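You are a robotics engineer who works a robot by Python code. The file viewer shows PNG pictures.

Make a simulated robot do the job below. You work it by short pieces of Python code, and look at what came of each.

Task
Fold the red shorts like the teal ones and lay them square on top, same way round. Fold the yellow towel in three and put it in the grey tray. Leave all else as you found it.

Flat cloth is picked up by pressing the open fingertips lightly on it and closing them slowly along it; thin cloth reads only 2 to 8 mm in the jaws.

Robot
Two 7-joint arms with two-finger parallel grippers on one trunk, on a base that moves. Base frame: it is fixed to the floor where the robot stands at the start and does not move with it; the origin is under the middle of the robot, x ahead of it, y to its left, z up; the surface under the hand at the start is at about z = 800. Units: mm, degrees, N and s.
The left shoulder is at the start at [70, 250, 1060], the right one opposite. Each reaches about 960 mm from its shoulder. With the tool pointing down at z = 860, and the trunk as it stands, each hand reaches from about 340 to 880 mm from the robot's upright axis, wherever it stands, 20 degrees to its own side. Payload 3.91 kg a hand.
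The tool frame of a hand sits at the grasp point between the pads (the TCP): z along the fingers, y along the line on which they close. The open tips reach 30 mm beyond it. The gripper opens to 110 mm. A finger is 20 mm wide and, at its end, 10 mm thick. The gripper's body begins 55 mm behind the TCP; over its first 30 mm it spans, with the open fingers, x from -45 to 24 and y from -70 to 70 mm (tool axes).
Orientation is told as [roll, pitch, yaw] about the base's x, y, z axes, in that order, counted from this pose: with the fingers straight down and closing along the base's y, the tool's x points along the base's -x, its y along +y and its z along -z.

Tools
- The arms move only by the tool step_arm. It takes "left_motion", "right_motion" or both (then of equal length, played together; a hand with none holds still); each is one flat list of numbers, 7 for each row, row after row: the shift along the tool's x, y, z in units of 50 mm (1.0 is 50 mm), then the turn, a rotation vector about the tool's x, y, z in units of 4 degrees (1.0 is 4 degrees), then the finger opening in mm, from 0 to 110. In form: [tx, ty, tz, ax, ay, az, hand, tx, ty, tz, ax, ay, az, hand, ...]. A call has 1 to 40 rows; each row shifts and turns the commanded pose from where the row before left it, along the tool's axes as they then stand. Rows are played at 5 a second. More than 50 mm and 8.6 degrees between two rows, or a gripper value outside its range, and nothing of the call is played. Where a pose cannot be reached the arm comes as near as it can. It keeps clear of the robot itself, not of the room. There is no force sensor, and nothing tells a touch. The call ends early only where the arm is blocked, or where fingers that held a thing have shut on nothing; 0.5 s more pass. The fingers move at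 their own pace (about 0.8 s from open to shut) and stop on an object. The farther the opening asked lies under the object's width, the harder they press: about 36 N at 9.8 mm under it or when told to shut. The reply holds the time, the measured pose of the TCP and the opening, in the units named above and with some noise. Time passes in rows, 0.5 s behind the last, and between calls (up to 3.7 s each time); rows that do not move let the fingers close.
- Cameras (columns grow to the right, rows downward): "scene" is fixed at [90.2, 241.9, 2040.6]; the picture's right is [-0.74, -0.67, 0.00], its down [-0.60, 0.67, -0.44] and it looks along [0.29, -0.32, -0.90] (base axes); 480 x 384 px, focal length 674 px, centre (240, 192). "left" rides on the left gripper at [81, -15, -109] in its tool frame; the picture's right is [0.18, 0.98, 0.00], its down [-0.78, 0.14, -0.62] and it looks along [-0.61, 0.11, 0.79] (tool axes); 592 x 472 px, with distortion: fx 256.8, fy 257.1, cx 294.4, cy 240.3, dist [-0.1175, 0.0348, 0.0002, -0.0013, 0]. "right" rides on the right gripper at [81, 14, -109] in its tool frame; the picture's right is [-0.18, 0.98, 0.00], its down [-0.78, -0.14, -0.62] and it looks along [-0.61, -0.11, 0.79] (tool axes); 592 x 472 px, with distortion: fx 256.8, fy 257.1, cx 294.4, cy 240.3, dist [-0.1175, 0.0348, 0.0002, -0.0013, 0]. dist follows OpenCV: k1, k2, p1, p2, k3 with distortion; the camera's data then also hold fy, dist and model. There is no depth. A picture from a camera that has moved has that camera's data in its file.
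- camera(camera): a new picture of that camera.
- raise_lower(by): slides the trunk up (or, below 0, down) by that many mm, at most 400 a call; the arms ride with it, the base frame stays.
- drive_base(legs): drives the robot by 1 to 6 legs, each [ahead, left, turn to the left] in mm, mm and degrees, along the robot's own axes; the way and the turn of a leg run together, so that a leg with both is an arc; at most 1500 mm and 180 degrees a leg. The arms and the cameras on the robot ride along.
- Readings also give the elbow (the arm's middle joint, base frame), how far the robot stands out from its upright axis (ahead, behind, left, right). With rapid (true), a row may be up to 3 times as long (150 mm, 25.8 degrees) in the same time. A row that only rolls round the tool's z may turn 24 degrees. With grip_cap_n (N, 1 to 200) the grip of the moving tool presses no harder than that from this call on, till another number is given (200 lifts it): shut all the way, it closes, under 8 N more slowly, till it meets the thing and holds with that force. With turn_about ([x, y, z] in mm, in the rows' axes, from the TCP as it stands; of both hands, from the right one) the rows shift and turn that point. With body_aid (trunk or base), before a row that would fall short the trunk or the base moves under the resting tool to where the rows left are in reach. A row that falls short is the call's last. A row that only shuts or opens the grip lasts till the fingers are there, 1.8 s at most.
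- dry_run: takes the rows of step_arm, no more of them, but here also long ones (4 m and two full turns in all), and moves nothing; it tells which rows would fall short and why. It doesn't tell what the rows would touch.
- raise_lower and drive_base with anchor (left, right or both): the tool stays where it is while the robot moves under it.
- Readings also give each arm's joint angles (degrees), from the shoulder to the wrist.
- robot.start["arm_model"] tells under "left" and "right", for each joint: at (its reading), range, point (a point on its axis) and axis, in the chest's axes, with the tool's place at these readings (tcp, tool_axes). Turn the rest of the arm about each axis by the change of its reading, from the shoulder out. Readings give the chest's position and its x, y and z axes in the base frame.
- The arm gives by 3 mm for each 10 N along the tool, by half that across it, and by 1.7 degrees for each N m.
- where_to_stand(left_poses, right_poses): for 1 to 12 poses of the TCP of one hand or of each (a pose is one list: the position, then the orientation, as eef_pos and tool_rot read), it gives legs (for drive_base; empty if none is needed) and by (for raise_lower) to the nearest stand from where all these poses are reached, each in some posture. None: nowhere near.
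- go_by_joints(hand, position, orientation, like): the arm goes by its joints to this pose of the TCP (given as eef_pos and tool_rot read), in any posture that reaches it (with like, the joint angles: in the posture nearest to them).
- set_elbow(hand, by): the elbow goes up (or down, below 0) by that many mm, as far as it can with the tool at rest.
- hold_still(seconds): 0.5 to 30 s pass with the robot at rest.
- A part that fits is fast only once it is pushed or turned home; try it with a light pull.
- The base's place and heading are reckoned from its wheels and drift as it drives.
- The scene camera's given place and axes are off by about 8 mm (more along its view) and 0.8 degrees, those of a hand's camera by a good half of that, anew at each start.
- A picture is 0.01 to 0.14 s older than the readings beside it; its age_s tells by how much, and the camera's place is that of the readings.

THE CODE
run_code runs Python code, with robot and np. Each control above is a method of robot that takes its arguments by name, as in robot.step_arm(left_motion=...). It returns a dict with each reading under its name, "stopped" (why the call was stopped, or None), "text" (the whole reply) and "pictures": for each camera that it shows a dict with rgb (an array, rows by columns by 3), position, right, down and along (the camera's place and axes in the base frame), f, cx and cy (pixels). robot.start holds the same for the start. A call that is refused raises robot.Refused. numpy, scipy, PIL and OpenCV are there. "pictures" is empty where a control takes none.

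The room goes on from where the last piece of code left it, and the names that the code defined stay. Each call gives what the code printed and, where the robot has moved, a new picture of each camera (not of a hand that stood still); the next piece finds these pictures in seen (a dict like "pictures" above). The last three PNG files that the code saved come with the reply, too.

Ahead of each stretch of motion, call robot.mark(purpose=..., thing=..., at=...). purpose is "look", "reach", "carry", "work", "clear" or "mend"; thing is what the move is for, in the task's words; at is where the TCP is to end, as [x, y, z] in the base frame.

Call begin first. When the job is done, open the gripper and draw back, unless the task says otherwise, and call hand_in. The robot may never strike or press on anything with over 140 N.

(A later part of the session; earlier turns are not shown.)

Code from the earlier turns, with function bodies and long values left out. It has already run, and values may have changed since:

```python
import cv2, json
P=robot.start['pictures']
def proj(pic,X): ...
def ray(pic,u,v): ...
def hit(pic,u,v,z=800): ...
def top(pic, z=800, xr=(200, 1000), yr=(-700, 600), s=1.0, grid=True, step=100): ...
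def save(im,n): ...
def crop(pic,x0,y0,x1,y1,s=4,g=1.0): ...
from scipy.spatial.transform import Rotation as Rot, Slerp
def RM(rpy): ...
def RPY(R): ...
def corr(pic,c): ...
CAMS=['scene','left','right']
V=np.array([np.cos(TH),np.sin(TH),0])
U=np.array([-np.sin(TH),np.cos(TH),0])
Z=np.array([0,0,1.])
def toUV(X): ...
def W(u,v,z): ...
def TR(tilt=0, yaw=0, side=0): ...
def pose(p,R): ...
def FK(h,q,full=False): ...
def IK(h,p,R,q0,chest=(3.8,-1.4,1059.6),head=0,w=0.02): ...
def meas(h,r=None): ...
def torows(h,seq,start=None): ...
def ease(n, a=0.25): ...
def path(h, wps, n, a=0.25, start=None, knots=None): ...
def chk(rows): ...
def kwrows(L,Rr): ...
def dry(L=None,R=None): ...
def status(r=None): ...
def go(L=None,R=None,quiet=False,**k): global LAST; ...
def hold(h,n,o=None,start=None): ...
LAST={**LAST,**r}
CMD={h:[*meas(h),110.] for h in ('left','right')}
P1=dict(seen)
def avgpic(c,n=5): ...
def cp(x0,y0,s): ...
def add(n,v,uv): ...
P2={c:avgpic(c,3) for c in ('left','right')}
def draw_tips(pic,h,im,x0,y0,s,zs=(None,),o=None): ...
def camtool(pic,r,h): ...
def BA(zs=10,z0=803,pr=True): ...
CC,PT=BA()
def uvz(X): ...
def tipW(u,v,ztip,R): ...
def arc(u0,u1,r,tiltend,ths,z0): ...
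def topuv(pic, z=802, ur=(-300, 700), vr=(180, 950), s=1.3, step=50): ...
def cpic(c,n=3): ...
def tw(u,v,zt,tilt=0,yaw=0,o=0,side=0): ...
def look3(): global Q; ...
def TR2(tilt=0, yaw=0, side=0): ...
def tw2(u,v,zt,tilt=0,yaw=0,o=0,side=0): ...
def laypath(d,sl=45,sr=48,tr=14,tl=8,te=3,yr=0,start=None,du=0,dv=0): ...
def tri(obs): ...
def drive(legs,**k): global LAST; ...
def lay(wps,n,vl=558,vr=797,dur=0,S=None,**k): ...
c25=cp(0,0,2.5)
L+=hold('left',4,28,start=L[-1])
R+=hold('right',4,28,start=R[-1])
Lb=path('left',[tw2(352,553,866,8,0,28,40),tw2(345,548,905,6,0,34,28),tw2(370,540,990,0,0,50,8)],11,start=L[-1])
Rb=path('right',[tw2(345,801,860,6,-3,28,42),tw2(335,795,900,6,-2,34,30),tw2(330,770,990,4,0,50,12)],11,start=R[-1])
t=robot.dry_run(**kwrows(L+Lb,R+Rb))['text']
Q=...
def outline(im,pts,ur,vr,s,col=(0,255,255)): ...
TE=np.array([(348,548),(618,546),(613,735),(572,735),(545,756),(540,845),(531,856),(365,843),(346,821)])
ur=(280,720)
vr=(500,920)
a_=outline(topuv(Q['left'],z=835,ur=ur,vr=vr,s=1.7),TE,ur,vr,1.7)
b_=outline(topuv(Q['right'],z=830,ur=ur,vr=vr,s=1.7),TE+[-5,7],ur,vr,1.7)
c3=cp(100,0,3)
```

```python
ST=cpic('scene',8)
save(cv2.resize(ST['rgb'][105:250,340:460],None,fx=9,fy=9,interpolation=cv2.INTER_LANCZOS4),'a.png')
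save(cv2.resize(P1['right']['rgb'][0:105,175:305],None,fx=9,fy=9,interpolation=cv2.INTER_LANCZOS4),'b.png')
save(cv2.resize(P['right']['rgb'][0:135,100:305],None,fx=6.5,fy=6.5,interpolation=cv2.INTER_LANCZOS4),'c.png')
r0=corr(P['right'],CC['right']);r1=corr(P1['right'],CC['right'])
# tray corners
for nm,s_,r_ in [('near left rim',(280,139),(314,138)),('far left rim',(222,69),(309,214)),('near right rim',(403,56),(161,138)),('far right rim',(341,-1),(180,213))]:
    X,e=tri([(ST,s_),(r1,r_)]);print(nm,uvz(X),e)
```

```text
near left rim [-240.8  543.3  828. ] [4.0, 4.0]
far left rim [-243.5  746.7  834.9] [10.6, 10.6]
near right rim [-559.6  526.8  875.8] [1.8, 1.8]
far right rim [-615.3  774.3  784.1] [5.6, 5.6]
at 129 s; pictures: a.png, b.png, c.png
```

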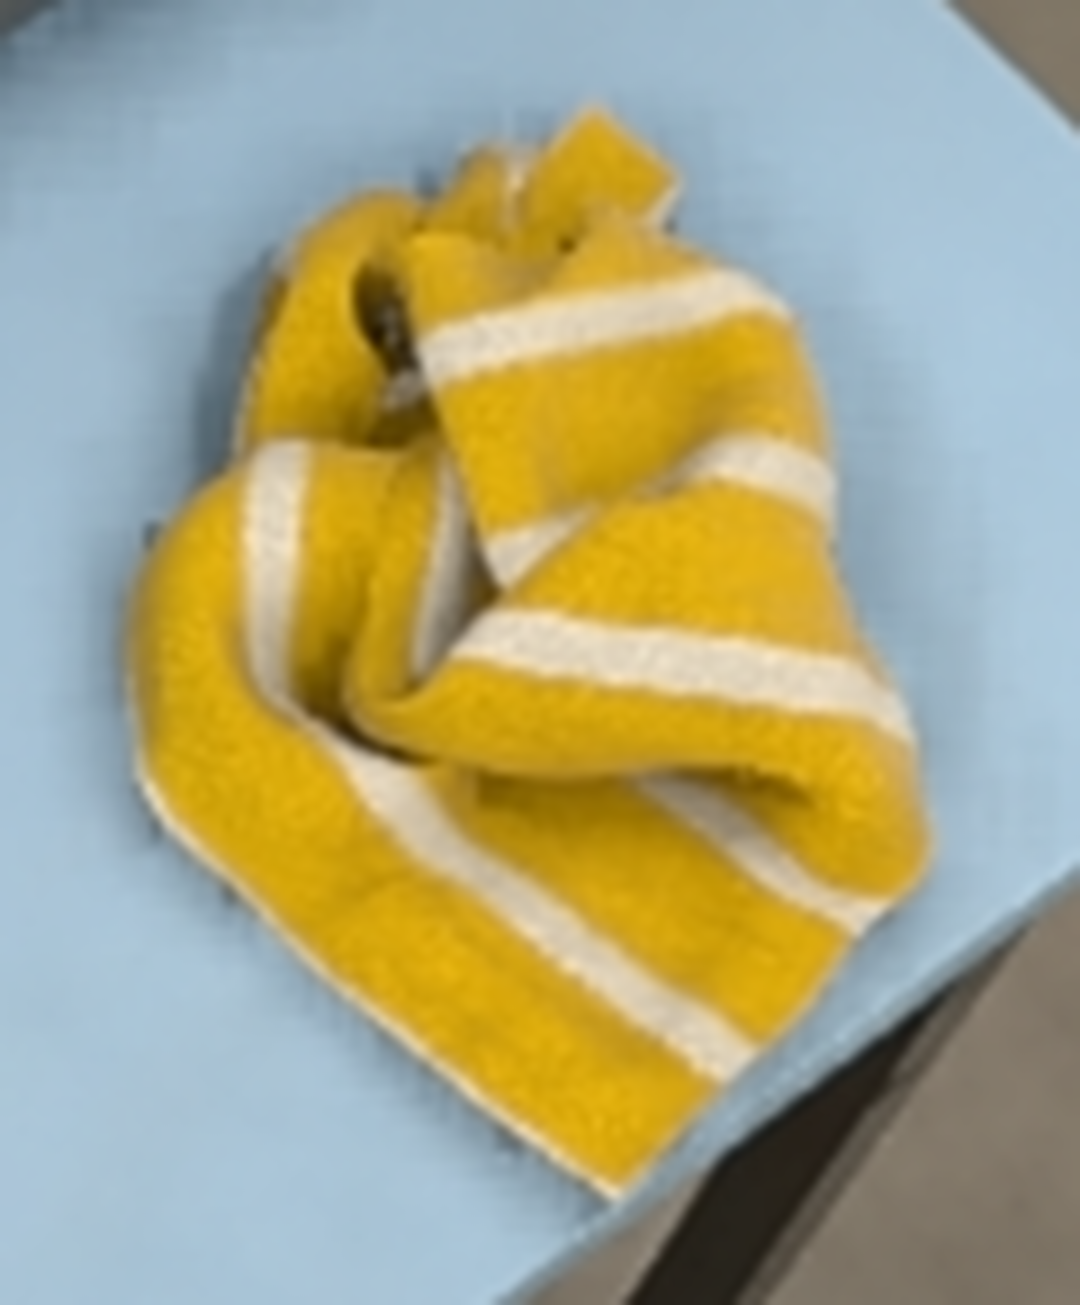

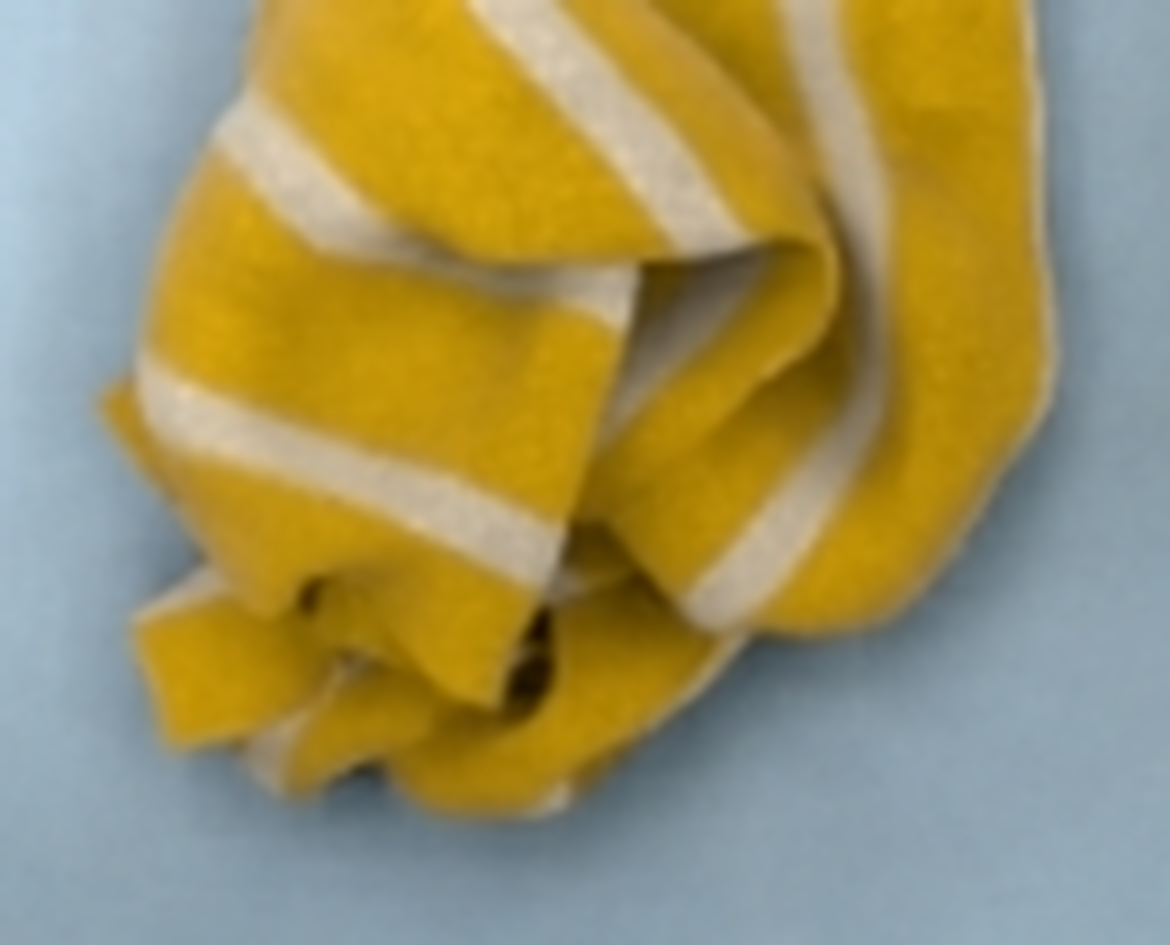

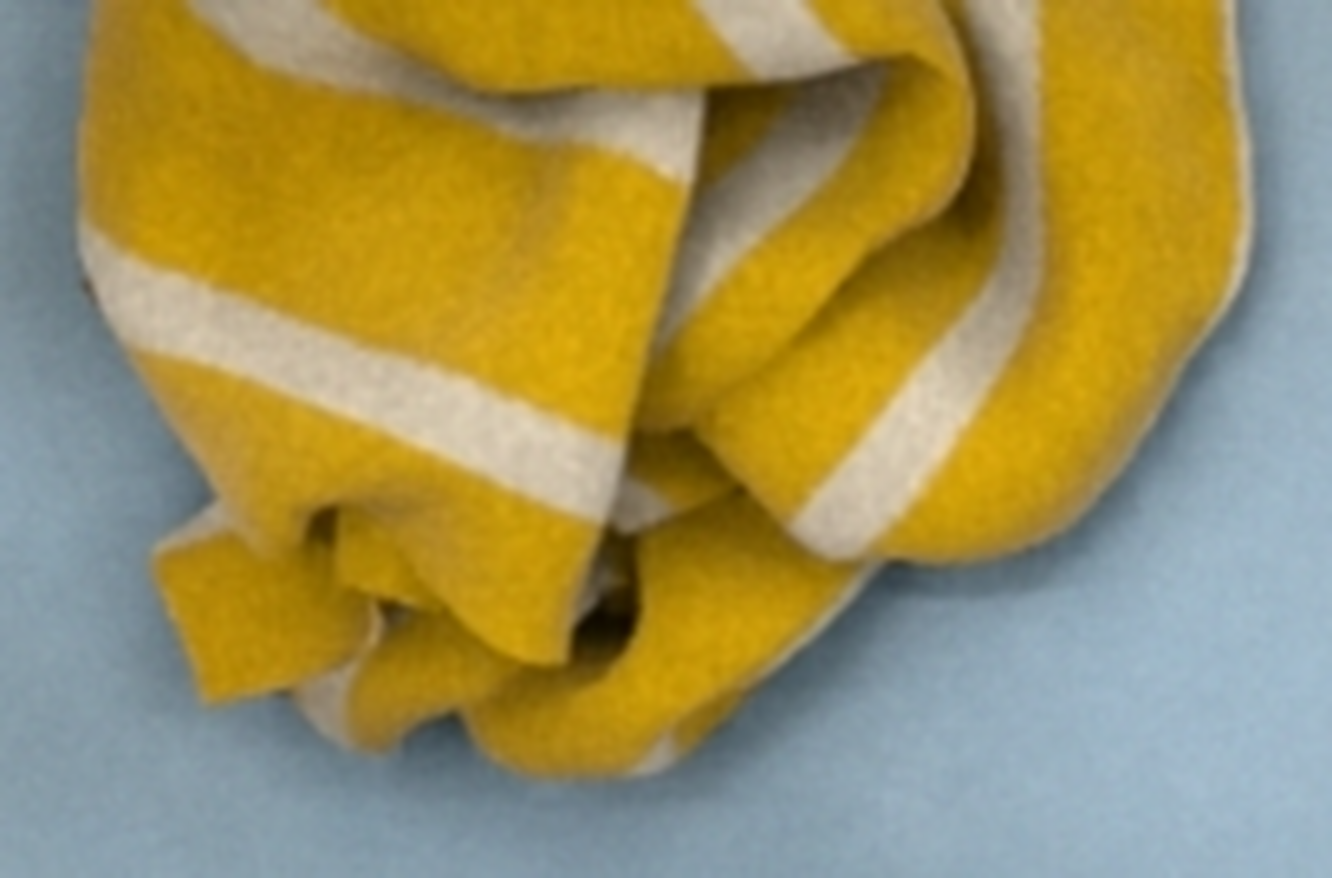

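```python
sa=cp(340,105,9);sb=cp(175,0,9);sc=cp(100,0,6.5)
r2c=corr(P2['right'],CC['right']);s2=cp(0,140,6)
TP={}
for nm,obs in {
'B':[(ST,sa(410,237)),(r1,sb(500,710)),(r0,sc(570,663))],
'B stripe5 in':[(ST,sa(420,338)),(r1,sb(545,590)),(r0,sc(604,522))],
'B stripe5 out':[(ST,sa(437,385)),(r1,sb(566,525)),(r0,sc(625,442))],
'B stripe4':[(ST,sa(484,543)),(r1,sb(627,328)),(r0,sc(690,184))],
'C':[(ST,sa(592,103)),(r1,sb(170,750)),(r0,sc(205,703))],
'C stripe':[(ST,sa(680,178)),(r1,sb(130,622)),(r0,sc(152,553))],
'A':[(ST,sa(618,1203)),(r2c,s2(383,168))],
'loop':[(ST,sa(380,190)),(r1,sb(450,815)),(r0,sc(530,772))],
'hole':[(ST,sa(375,290)),(r1,sb(530,680)),(r0,sc(605,635))],
'white bit':[(ST,sa(515,165)),(r1,sb(265,765)),(r0,sc(330,720))],
'top fold':[(ST,sa(450,655)),(r1,sb(750,245)),(r0,sc(855,65))],
}.items():
    X,e=tri(obs);TP[nm]=X;print(nm,uvz(X),e)
save(topuv(ST,z=835,ur=(-620,-200),vr=(180,800),s=2),'a.png')
```

```text
B [-404.6  417.9  865.5] [2.8, 1.9, 4.0]
B stripe5 in [-394.6  398.   859.1] [0.6, 1.0, 1.4]
B stripe5 out [-389.1  386.6  859.8] [0.5, 1.1, 1.5]
B stripe4 [-375.9  353.3  849.6] [0.4, 1.0, 0.9]
C [-489.1  430.2  824.9] [1.3, 0.7, 1.6]
C stripe [-496.2  405.3  816.3] [1.4, 0.8, 1.9]
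A [-308.5  227.5  809.5] [1.7, 1.7]
loop [-425.8  441.6  834.7] [2.2, 1.6, 2.2]
hole [-401.2  416.   848.8] [1.1, 1.5, 1.3]
white bit [-474.5  436.   805.9] [0.2, 0.4, 0.5]
top fold [-351.4  338.8  846.5] [1.0, 1.0, 1.8]
at 129 s; pictures: a.png
```

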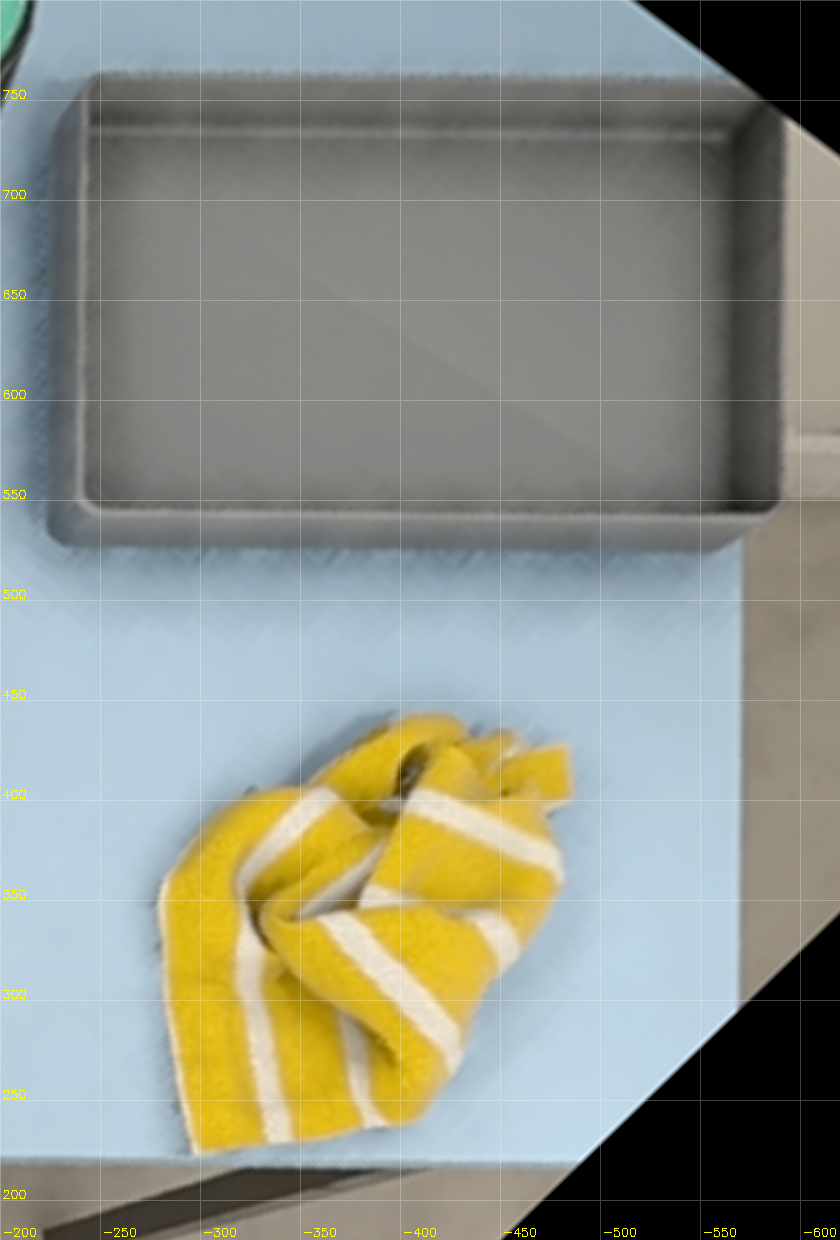

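```python
print('thing on the floor to the right',uvz(hit(r1,65,92,z=0)))
robot.mark(purpose="reach",thing="yellow towel",at=[float(x) for x in W(-405,405,880)])
d_=Rot.from_euler('z',-LAST['robot x, y, heading'][2],degrees=True).apply(W(-160,0,0)-np.r_[LAST['robot x, y, heading'][:2],0])
print(d_)
r=drive([[float(d_[0]),float(d_[1]),0.]])
Q={c:cpic(c) for c in CAMS}
save(crop(Q['left'],0,0,400,260,3.5,0.9),'b.png');save(crop(Q['right'],0,0,400,260,3.5,0.9),'c.png')
```

```text
thing on the floor to the right [-1450.2   541.5     0. ]
[-104.5 -506.9    0. ]
left uvz [-158.8  537.7 1021.3] err [-1.4  2.1  1.6] rot err 0.1 open 50.5 q [ 79.3   1.6 -91.8  85.7  76.9 -94.7  73. ] elb [ 430.    80.9 1234.1]
right uvz [-201.6  765.9 1020.9] err [-1.3  1.7  1.6] rot err 0.6 open 50.2 q [  83.9   30.8  -94.7   69.9  -88.1   68.6 -130.3] elb [ 390.  -599.  1269.9]
t 132.3 stopped None chest [-26.4, -163.7, 1309.1] base [-33.8, -164.5, 0.3]
at 132 s; pictures: scene, right, left, b.png, c.png
```

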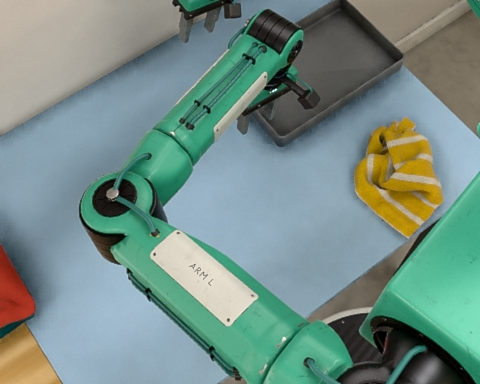

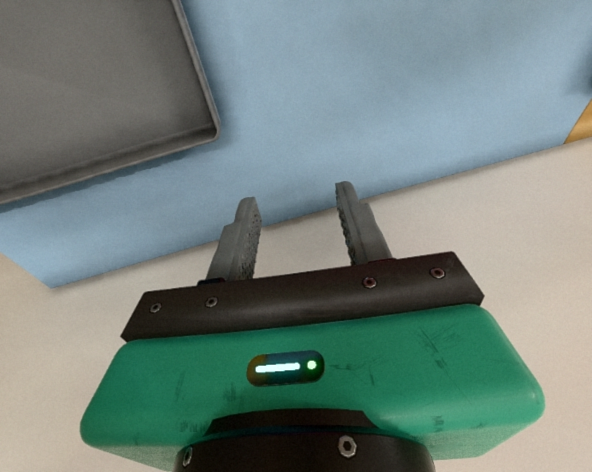

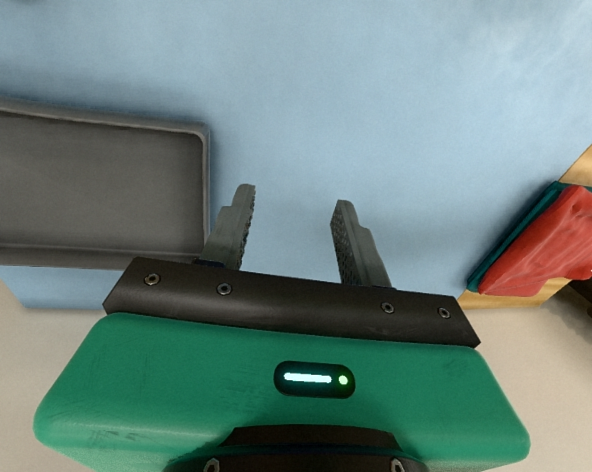

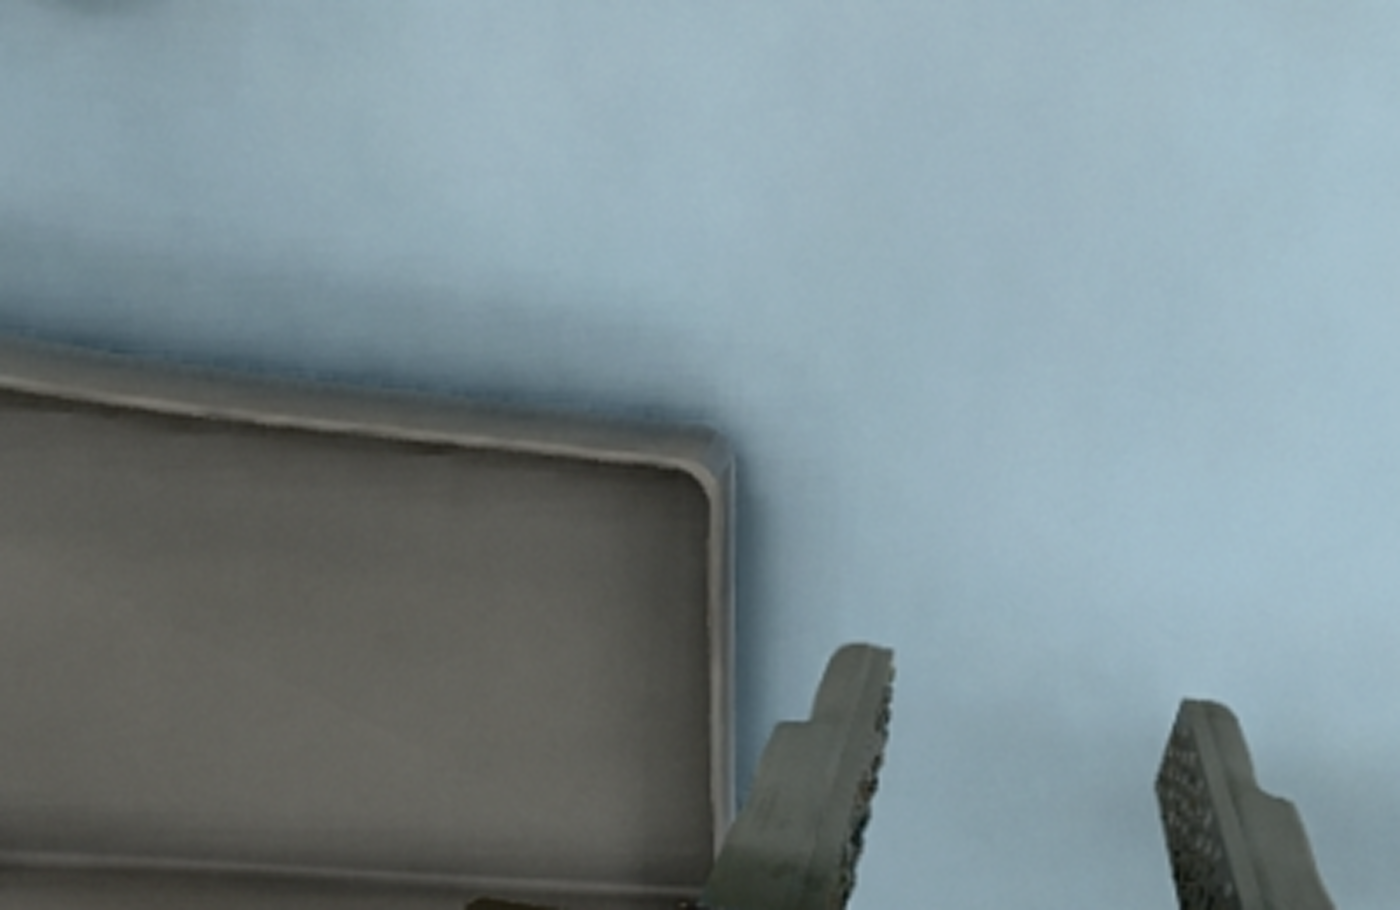

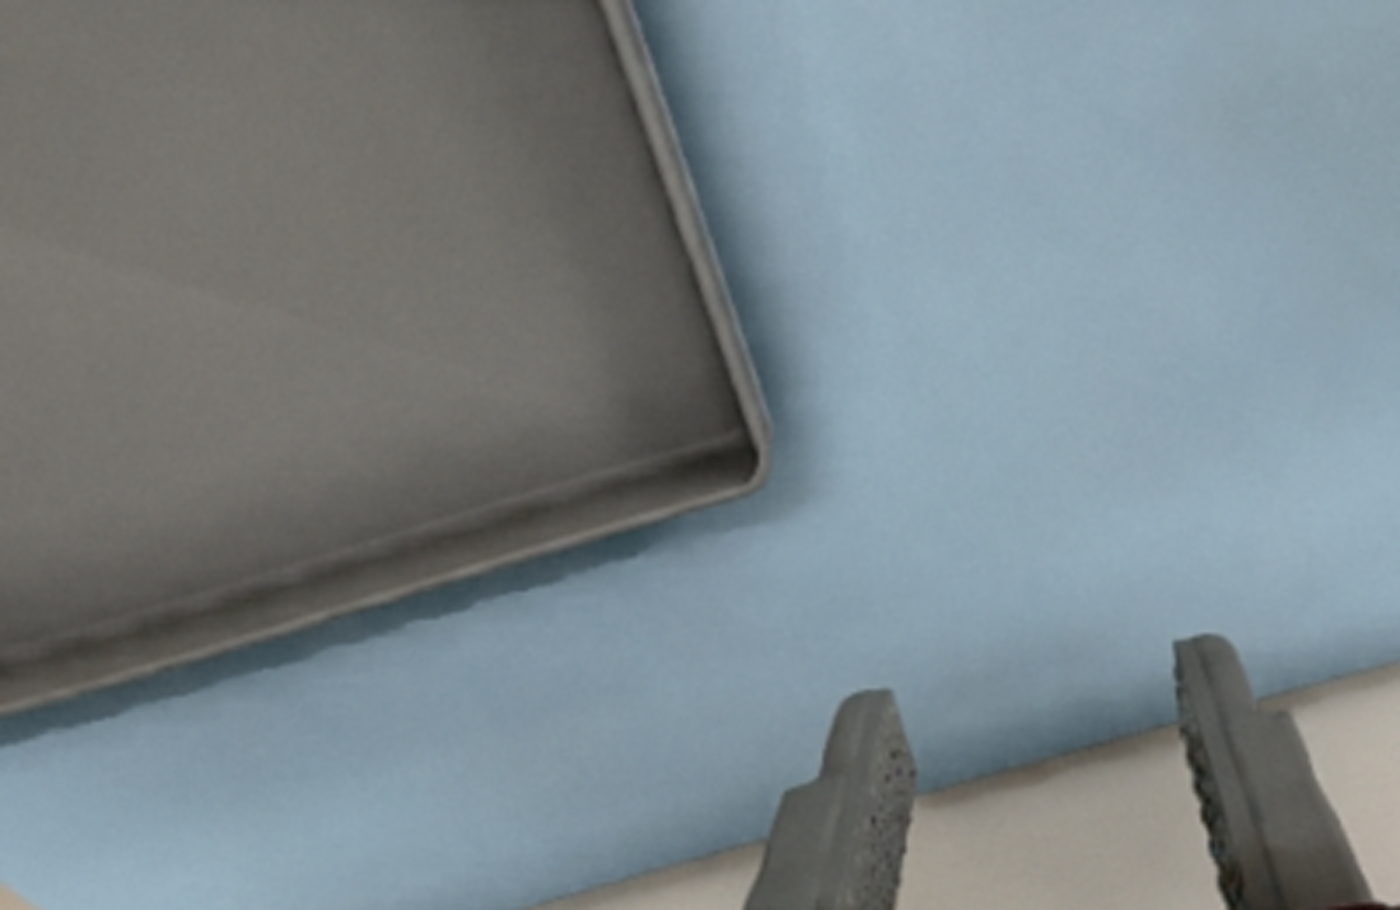

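```python
c35=cp(0,0,3.5)
print('tray near-left rim, left cam',uvz(hit(Q['left'],*c35(718,470),z=840)),' scene',uvz(hit(ST,280.5,139,z=840)))
print('tray far-left rim, right cam',uvz(hit(Q['right'],*c35(765,487),z=840)),' scene',uvz(hit(ST,221,68.5,z=840)))
def HR(hu,hv,p,cam):
    h=hu*U+hv*V;h=h/np.linalg.norm(h);p=np.radians(p)
    a=h*np.cos(p)-Z*np.sin(p);n=h*np.sin(p)+Z*np.cos(p)
    x=np.cross(n,a)
    if x@(cam[0]*U+cam[1]*V)<0:n=-n;x=-x
    return np.stack([x,n,a],1)
def tr_(u,v,z,Rm,o): return (tipW(u,v,z,Rm),Rm,o)
RB=HR(-.85,-.53,47,(.6,-.8));
for nm,RC,hold_y in (('cam far',HR(.8,-.6,47,(.66,.75)),-90),('cam near',HR(.8,-.6,47,(-.66,-.75)),90)):
    L=path('left',[tr_(-380,420,880,RB,40)],14)
    R=path('right',[tr_(-520,455,850,RC,40)],14)
    L+=path('left',[tr_(-419,394,859,RB,40)],4,start=L[-1]);R+=path('right',[tr_(-472,412,822,RC,40)],4,start=R[-1])
    HL=TR(0,-90,-25);HRr=TR(0,hold_y,25)
    L+=path('left',[tr_(-330,420,1100,HL,0),tr_(100,650,1330,HL,0)],20,start=L[-1]);R+=path('right',[tr_(-480,420,1100,HRr,0),tr_(-170,650,1330,HRr,0)],20,start=R[-1])
    print(nm,{k:chk(v) for k,v in kwrows(L,R).items()},robot.dry_run(**kwrows(L,R))['text'])
    for h,S_ in (('left',L),('right',R)):
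        q=np.array(LAST[h+'_joint angles'])
        for i,s_ in enumerate(S_):
            q,ep,er,el=IK(h,s_[0],s_[1],q,chest=np.array(LAST['chest position']))
            if i in (13,17,27,37): print('  ',h,i,q,round(ep,1),uvz(el))
```

```text
tray near-left rim, left cam [-230.5  546.4  840. ]  scene [-236.3  541.9  840. ]
tray far-left rim, right cam [-246.7  764.3  840. ]  scene [-243.7  758.3  840. ]
cam far {'left_motion': (38, np.float64(64.9), np.float64(10.8)), 'right_motion': (38, np.float64(60.9), np.float64(13.2))} every row is in reach
   left 13 [ 51.5  -7.9 -84.1  71.6  88.4 -65.3  25.7] 0.0 [  81.1  340.5 1066.9]
   left 17 [ 48.9 -12.3 -86.6  68.2  86.  -62.5  26.8] 0.0 [  47.9  329.9 1057.3]
   left 27 [ 81.8   2.1 -76.1 104.3  85.7 -80.2  -0.7] 0.0 [ 167.   412.4 1258.5]
   left 37 [  94.4   25.3  -60.8   64.5  102.9 -106.8  -54.4] 0.0 [ 317.8  351.6 1348.4]
   right 13 [  64.3   76.4 -106.6   89.8  -49.9   66.   -35.5] 0.0 [-754.1  292.4 1256.8]
   right 17 [  61.1   75.1 -108.8   97.2  -52.5   56.3  -31.4] 0.0 [-750.8  295.8 1246.6]
   right 27 [ 87.4 101.4 -82.1 132.  -67.1  77.1 -49.5] 0.0 [-796.6  138.8 1315.7]
   right 37 [103.2  37.8 -77.1  86.4 -69.   89.  -25. ] 0.0 [-559.7  476.8 1390.6]
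cam near {'left_motion': (38, np.float64(64.9), np.float64(10.8)), 'right_motion': (38, np.float64(60.9), np.float64(9.5))} right hand would fall short: row 9, 10, 11, 12, 13, 14, 15, 16, 17, 18, 19, 20, 21, 22, 23, 24, 25, 26, 27, 28, 29, 30, 31, 32, 33, 34, 35, 36, 37, 38 (row 9: joint 7 at its end (1 is at the shoulder); short by 14.0 mm and 2.0 degrees; another posture of the arm reaches the last pose; with body_aid the robot looks for a place from which the rows are in reach)
   left 13 [ 51.5  -7.9 -84.1  71.6  88.4 -65.3  25.7] 0.0 [  81.1  340.5 1066.9]
   left 17 [ 48.9 -12.3 -86.6  68.2  86.  -62.5  26.8] 0.0 [  47.9  329.9 1057.3]
   left 27 [ 81.8   2.1 -76.1 104.3  85.7 -80.2  -0.7] 0.0 [ 167.   412.4 1258.5]
   left 37 [  94.4   25.3  -60.8   64.5  102.9 -106.8  -54.4] 0.0 [ 317.8  351.6 1348.4]
   right 13 [  -3.    63.6  -15.3  102.1  -90.    86.8 -170. ] 31.0 [-744.   200.  1127.5]
   right 17 [   4.3   70.6  -37.4  108.7  -90.    69.2 -170. ] 23.6 [-757.5  219.7 1167.8]
   right 27 [  19.4   65.1    7.3  141.3  -79.8  113.  -170. ] 66.0 [-739.1  264.1 1160.6]
   right 37 [  85.2   31.2  -48.2   96.   -90.   104.7 -170. ] 34.5 [-519.1  501.  1295.2]
at 132 s; pictures: scene
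```

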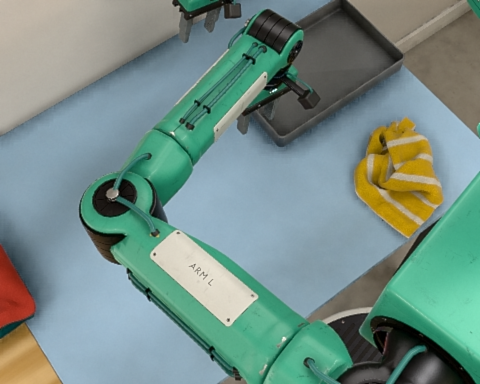

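```python
RC=HR(.8,-.6,47,(.66,.75))
def mid(Ra,Rb,f): return Slerp([0,1],Rot.from_matrix(np.array([Ra,Rb])))(f).as_matrix()
L=path('left',[tr_(-290,460,945,mid(CMD['left'][1],RB,.62),44),tr_(-372,425,890,RB,40)],22,knots=[0,.62,1],a=0.18)
R=path('right',[tr_(-450,560,945,mid(CMD['right'][1],RC,.68),44),tr_(-522,458,858,RC,40)],22,knots=[0,.68,1],a=0.18)
kw=kwrows(L,R);t=robot.dry_run(**kw)['text'];print({k:chk(v) for k,v in kw.items()},t)
if 'every row is in reach' in t and all(chk(v)[2]<8.6 for v in kw.values()):
    r=go(L,R)
    Q={c:cpic(c) for c in CAMS}
    save(crop(Q['left'],130,20,430,300,4.5,0.9),'b.png');save(crop(Q['right'],170,20,470,300,4.5,0.9),'c.png')
```

```text
{'left_motion': (22, np.float64(14.7), np.float64(3.1)), 'right_motion': (22, np.float64(27.5), np.float64(7.9))} every row is in reach
left uvz [-352.7  434.5  913.5] err [-0.9  2.2  1.6] rot err 0.2 open 41.5 q [ 52.2  -6.4 -82.8  74.   88.4 -66.7  26.4] elb [ 351.    24.9 1070.2]
right uvz [-535.5  467.8  879.4] err [-1.9  3.3 -0.5] rot err 0.7 open 41.2 q [  64.9   77.9 -105.7   91.8  -50.9   65.7  -33.9] elb [ 129.9 -797.9 1261.9]
t 137.6 stopped None chest [-28.5, -165.2, 1310.0] base [-33.8, -164.5, 0.3]
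at 138 s; pictures: scene, right, left, b.png, c.png
```

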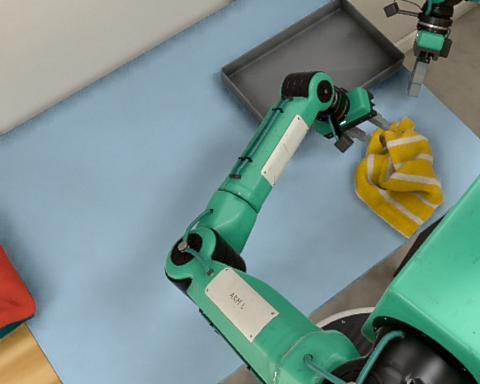

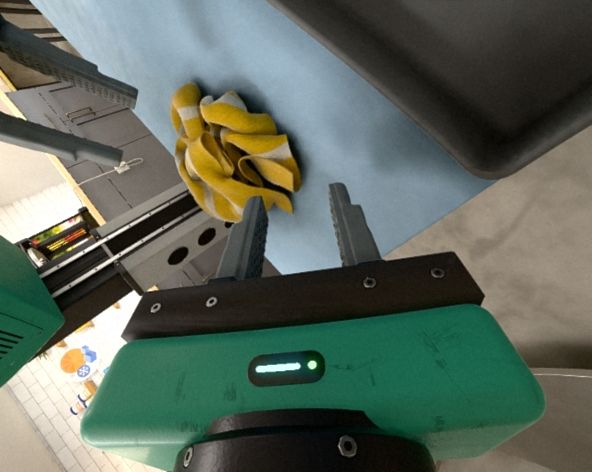

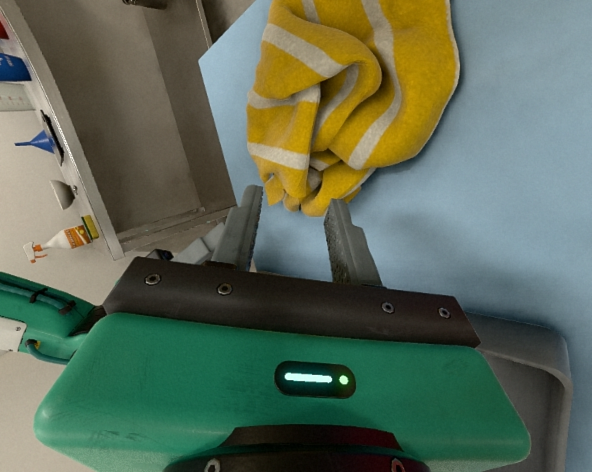

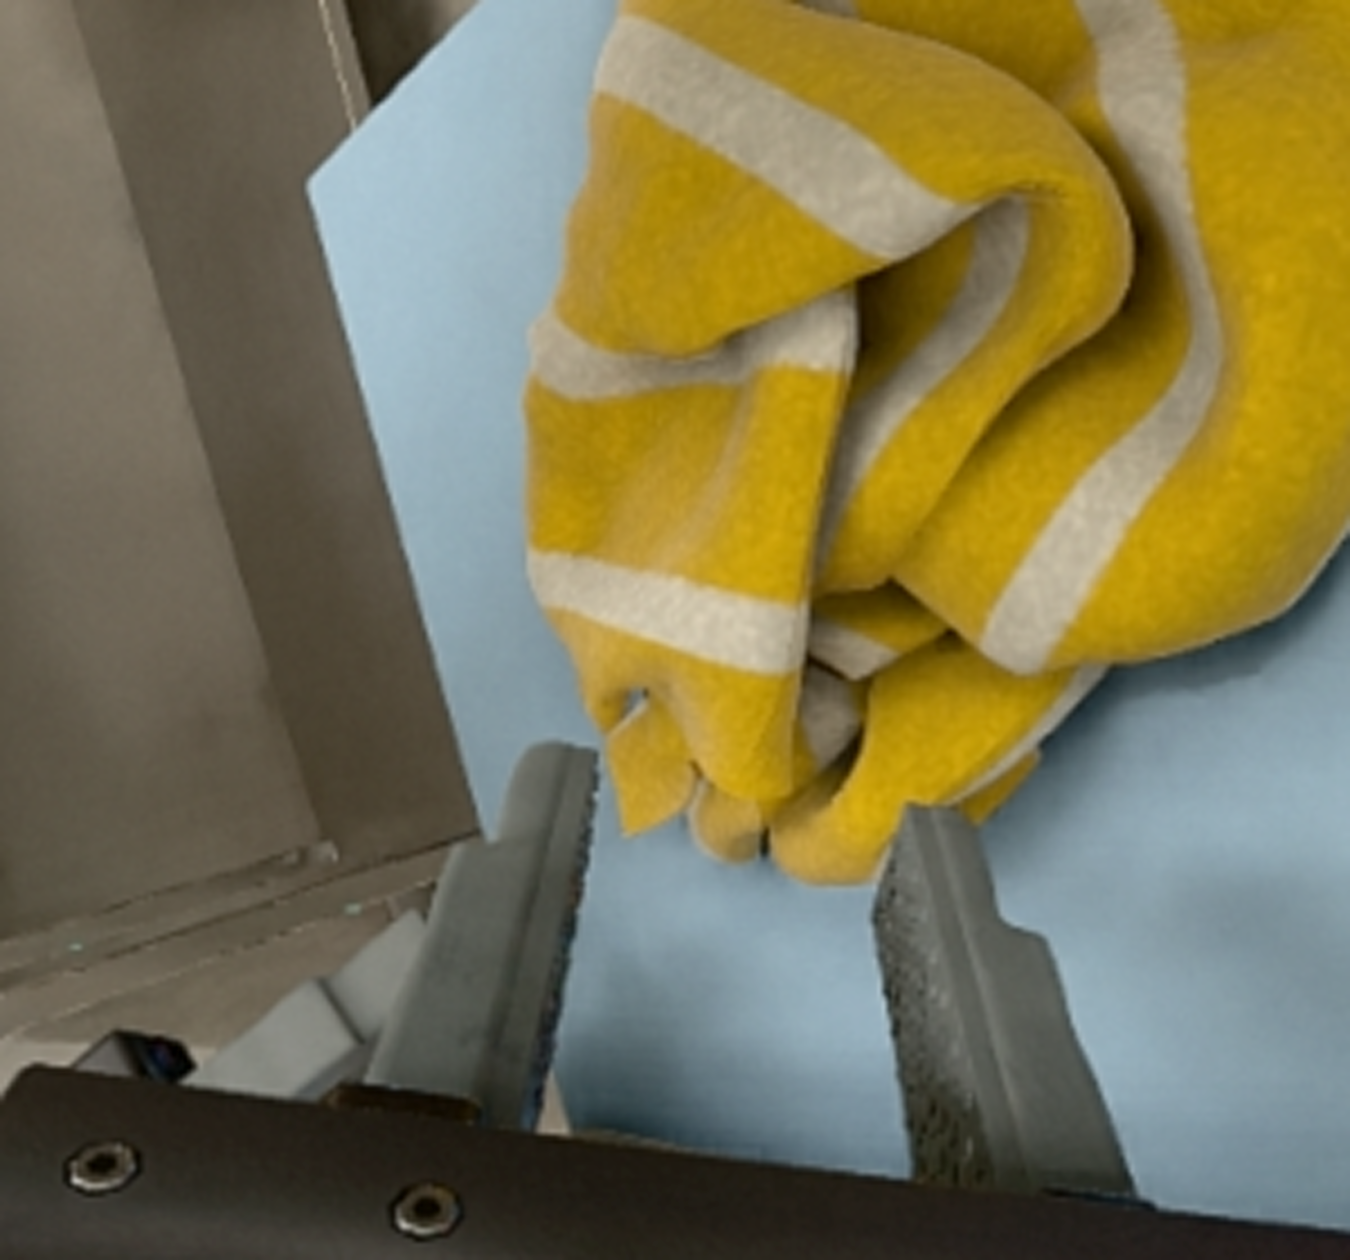

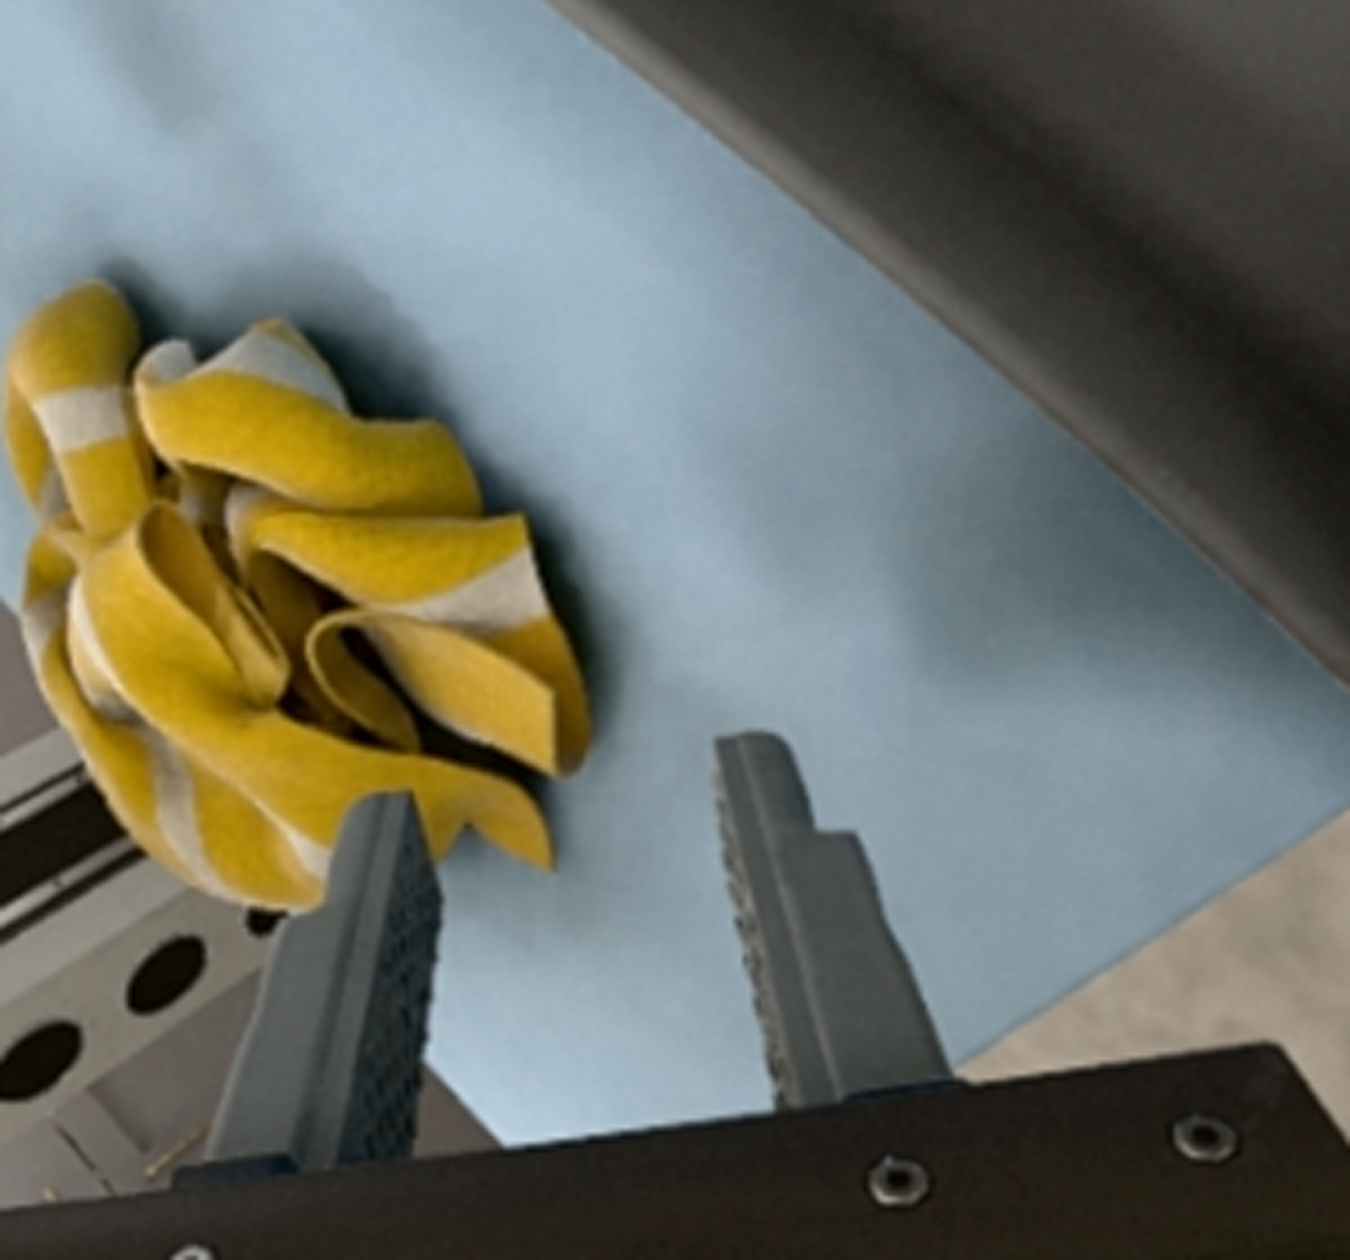

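```python
lb=cp(130,20,4.5);rb=cp(170,20,4.5)
XC,e=tri([(Q['left'],lb(624,836)),(Q['right'],rb(553,688))]);print('C new',uvz(XC),e,'old',uvz(TP['C']))
XC2,e=tri([(Q['left'],lb(607,742)),(Q['right'],rb(555,776))]);print('C stripe new',uvz(XC2),e,'old',uvz(TP['C stripe']))
# offset of the old frame as seen by the right camera
o,d=ray(Q['right'],*rb(553,688));off1=(o+d*((TP['C']-o)@d))-TP['C']
o,d=ray(Q['right'],*rb(555,776));off2=(o+d*((TP['C stripe']-o)@d))-TP['C stripe'];print('off',uvz(off1),uvz(off2))
off=(XC-TP['C']+XC2-TP['C stripe'])/2
r1s=dict(r1);r1s['position']=r1['position']+off
XE,e=tri([(r1s,sb(98,402)),(Q['right'],rb(553,870))]);print('E',uvz(XE),e)
for z in (803,810,820): print(z,[uvz(hit(Q['right'],*rb(*p),z=z)) for p in [(553,870),(540,810),(470,825),(440,860)]])
print('r1 edges',[uvz(hit(r1s,*sb(*p),z=808)) for p in [(98,402),(135,378),(200,545)]])
im=cv2.resize(Q['right']['rgb'][140:240,215:315],None,fx=11,fy=11,interpolation=cv2.INTER_LANCZOS4);save(im,'a.png')
im=cv2.resize(P1['right']['rgb'][25:95,175:245],None,fx=14,fy=14,interpolation=cv2.INTER_LANCZOS4);save(im,'b.png')
```

```text
C new [-487.7  433.7  819.5] [2.3, 2.3] old [-489.1  430.2  824.9]
C stripe new [-493.1  409.5  813.8] [3.1, 3.1] old [-496.2  405.3  816.3]
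off [-0.2  2.9 -3.4] [ 1.8  1.6 -1.3]
E [-498.1  366.9  803.3] [1.5, 1.5]
803 [array([-499.1,  365.1,  803. ]), array([-489.4,  378.4,  803. ]), array([-474.1,  352.9,  803. ]), array([-469.6,  330.4,  803. ])]
810 [array([-501.7,  375.4,  810. ]), array([-492.5,  388.1,  810. ]), array([-477.9,  363.8,  810. ]), array([-473.6,  342.3,  810. ])]
820 [array([-505.5,  390.1,  820. ]), array([-496.9,  401.9,  820. ]), array([-483.3,  379.3,  820. ]), array([-479.3,  359.3,  820. ])]
r1 edges [array([-494.9,  367.6,  808. ]), array([-486.1,  363.4,  808. ]), array([-477.7,  394.6,  808. ])]
at 138 s; pictures: a.png, b.png
```

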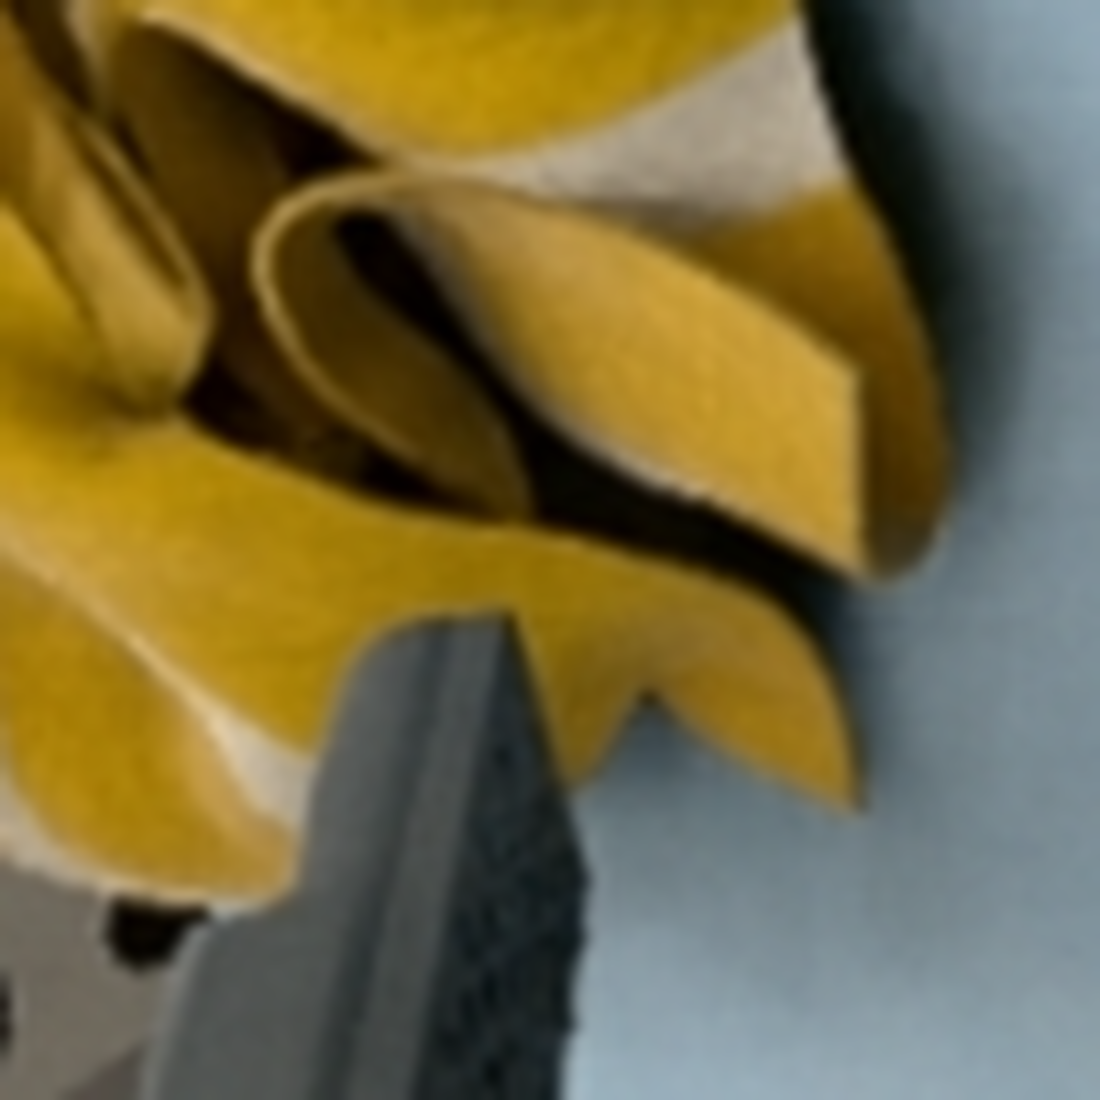

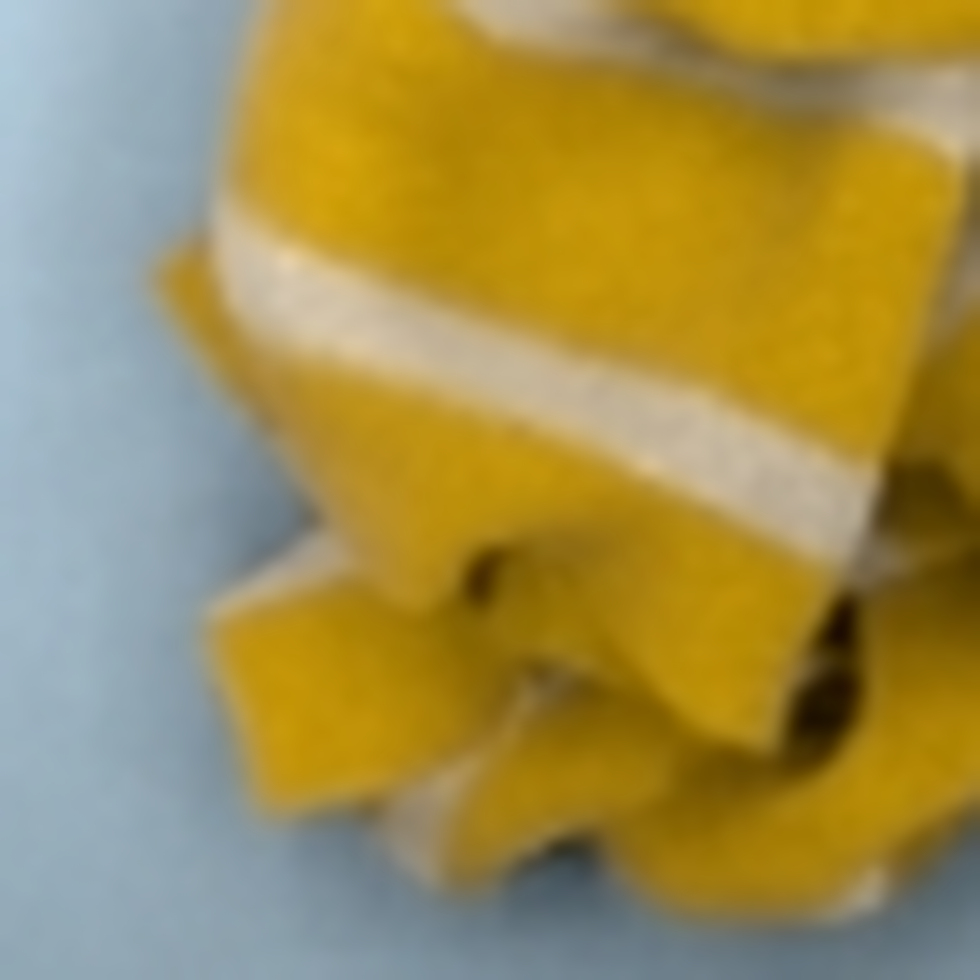

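```python
RA=TR(0,-90,0);RE=TR(0,-90,25)
L=path('left',[tr_(-325,320,900,mid(CMD['left'][1],RA,.6),42),tr_(-316,250,848,RA,42)],13,knots=[0,.6,1],a=0.2)
R=path('right',[tr_(-518,410,856,mid(CMD['right'][1],RE,.6),46),tr_(-503,368,838,RE,48)],13,knots=[0,.6,1],a=0.2)
kw=kwrows(L,R);t=robot.dry_run(**kw)['text'];print({k:chk(v) for k,v in kw.items()},t)
def draw_f(pic,pose_,im,x0,y0,s,col=(0,255,0)):
    p,Rm,o=pose_
    for sg in (-1,1):
        q=np.array([p+Rm@np.array([x,sg*(o/2+y),30]) for x,y in [(-10,0),(10,0),(10,10),(-10,10)]])
        uv=(proj(pic,q)-[x0,y0]+.5)*s-.5
        cv2.polylines(im,[uv.round().astype(np.int32)],True,col,1)
    return im
Qprev=Q
if 'every row is in reach' in t and all(chk(v)[2]<8.6 for v in kw.values()):
    robot.mark(purpose="reach",thing="yellow towel",at=[float(x) for x in W(-316,248,830)])
    r=go(L,R)
    Q={c:cpic(c) for c in CAMS}
    save(draw_f(Q['left'],tr_(-316,250,802,RA,42),crop(Q['left'],190,80,410,260,5,0.9),190,80,5),'b.png')
    save(draw_f(Q['right'],tr_(-480,368,806,RE,48),crop(Q['right'],190,80,410,260,5,0.9),190,80,5),'c.png')
    save(draw_f(Qprev['right'],tr_(-480,368,806,RE,48),crop(Qprev['right'],215,140,335,250,9,0.9),215,140,9),'a.png')
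```

```text
{'left_motion': (13, np.float64(23.3), np.float64(6.5)), 'right_motion': (13, np.float64(13.0), np.float64(5.8))} every row is in reach
left uvz [-314.3  248.3  880.1] err [-1.3  2.   2.1] rot err 0.5 open 41.5 q [  63.9  -17.1 -113.1  100.5   62.6  -81.4   23.5] elb [ 372.   -46.  1137.1]
right uvz [-512.1  365.8  863.9] err [-1.4  3.9 -1.3] rot err 0.6 open 47.2 q [  56.7   92.4 -109.6  121.3  -93.3   28.8  -59.9] elb [  37.2 -812.  1303.1]
t 140.6 stopped None chest [-30.0, -165.4, 1309.4] base [-33.8, -164.5, 0.3]
at 141 s; pictures: scene, right, left, b.png, c.png, a.png
```

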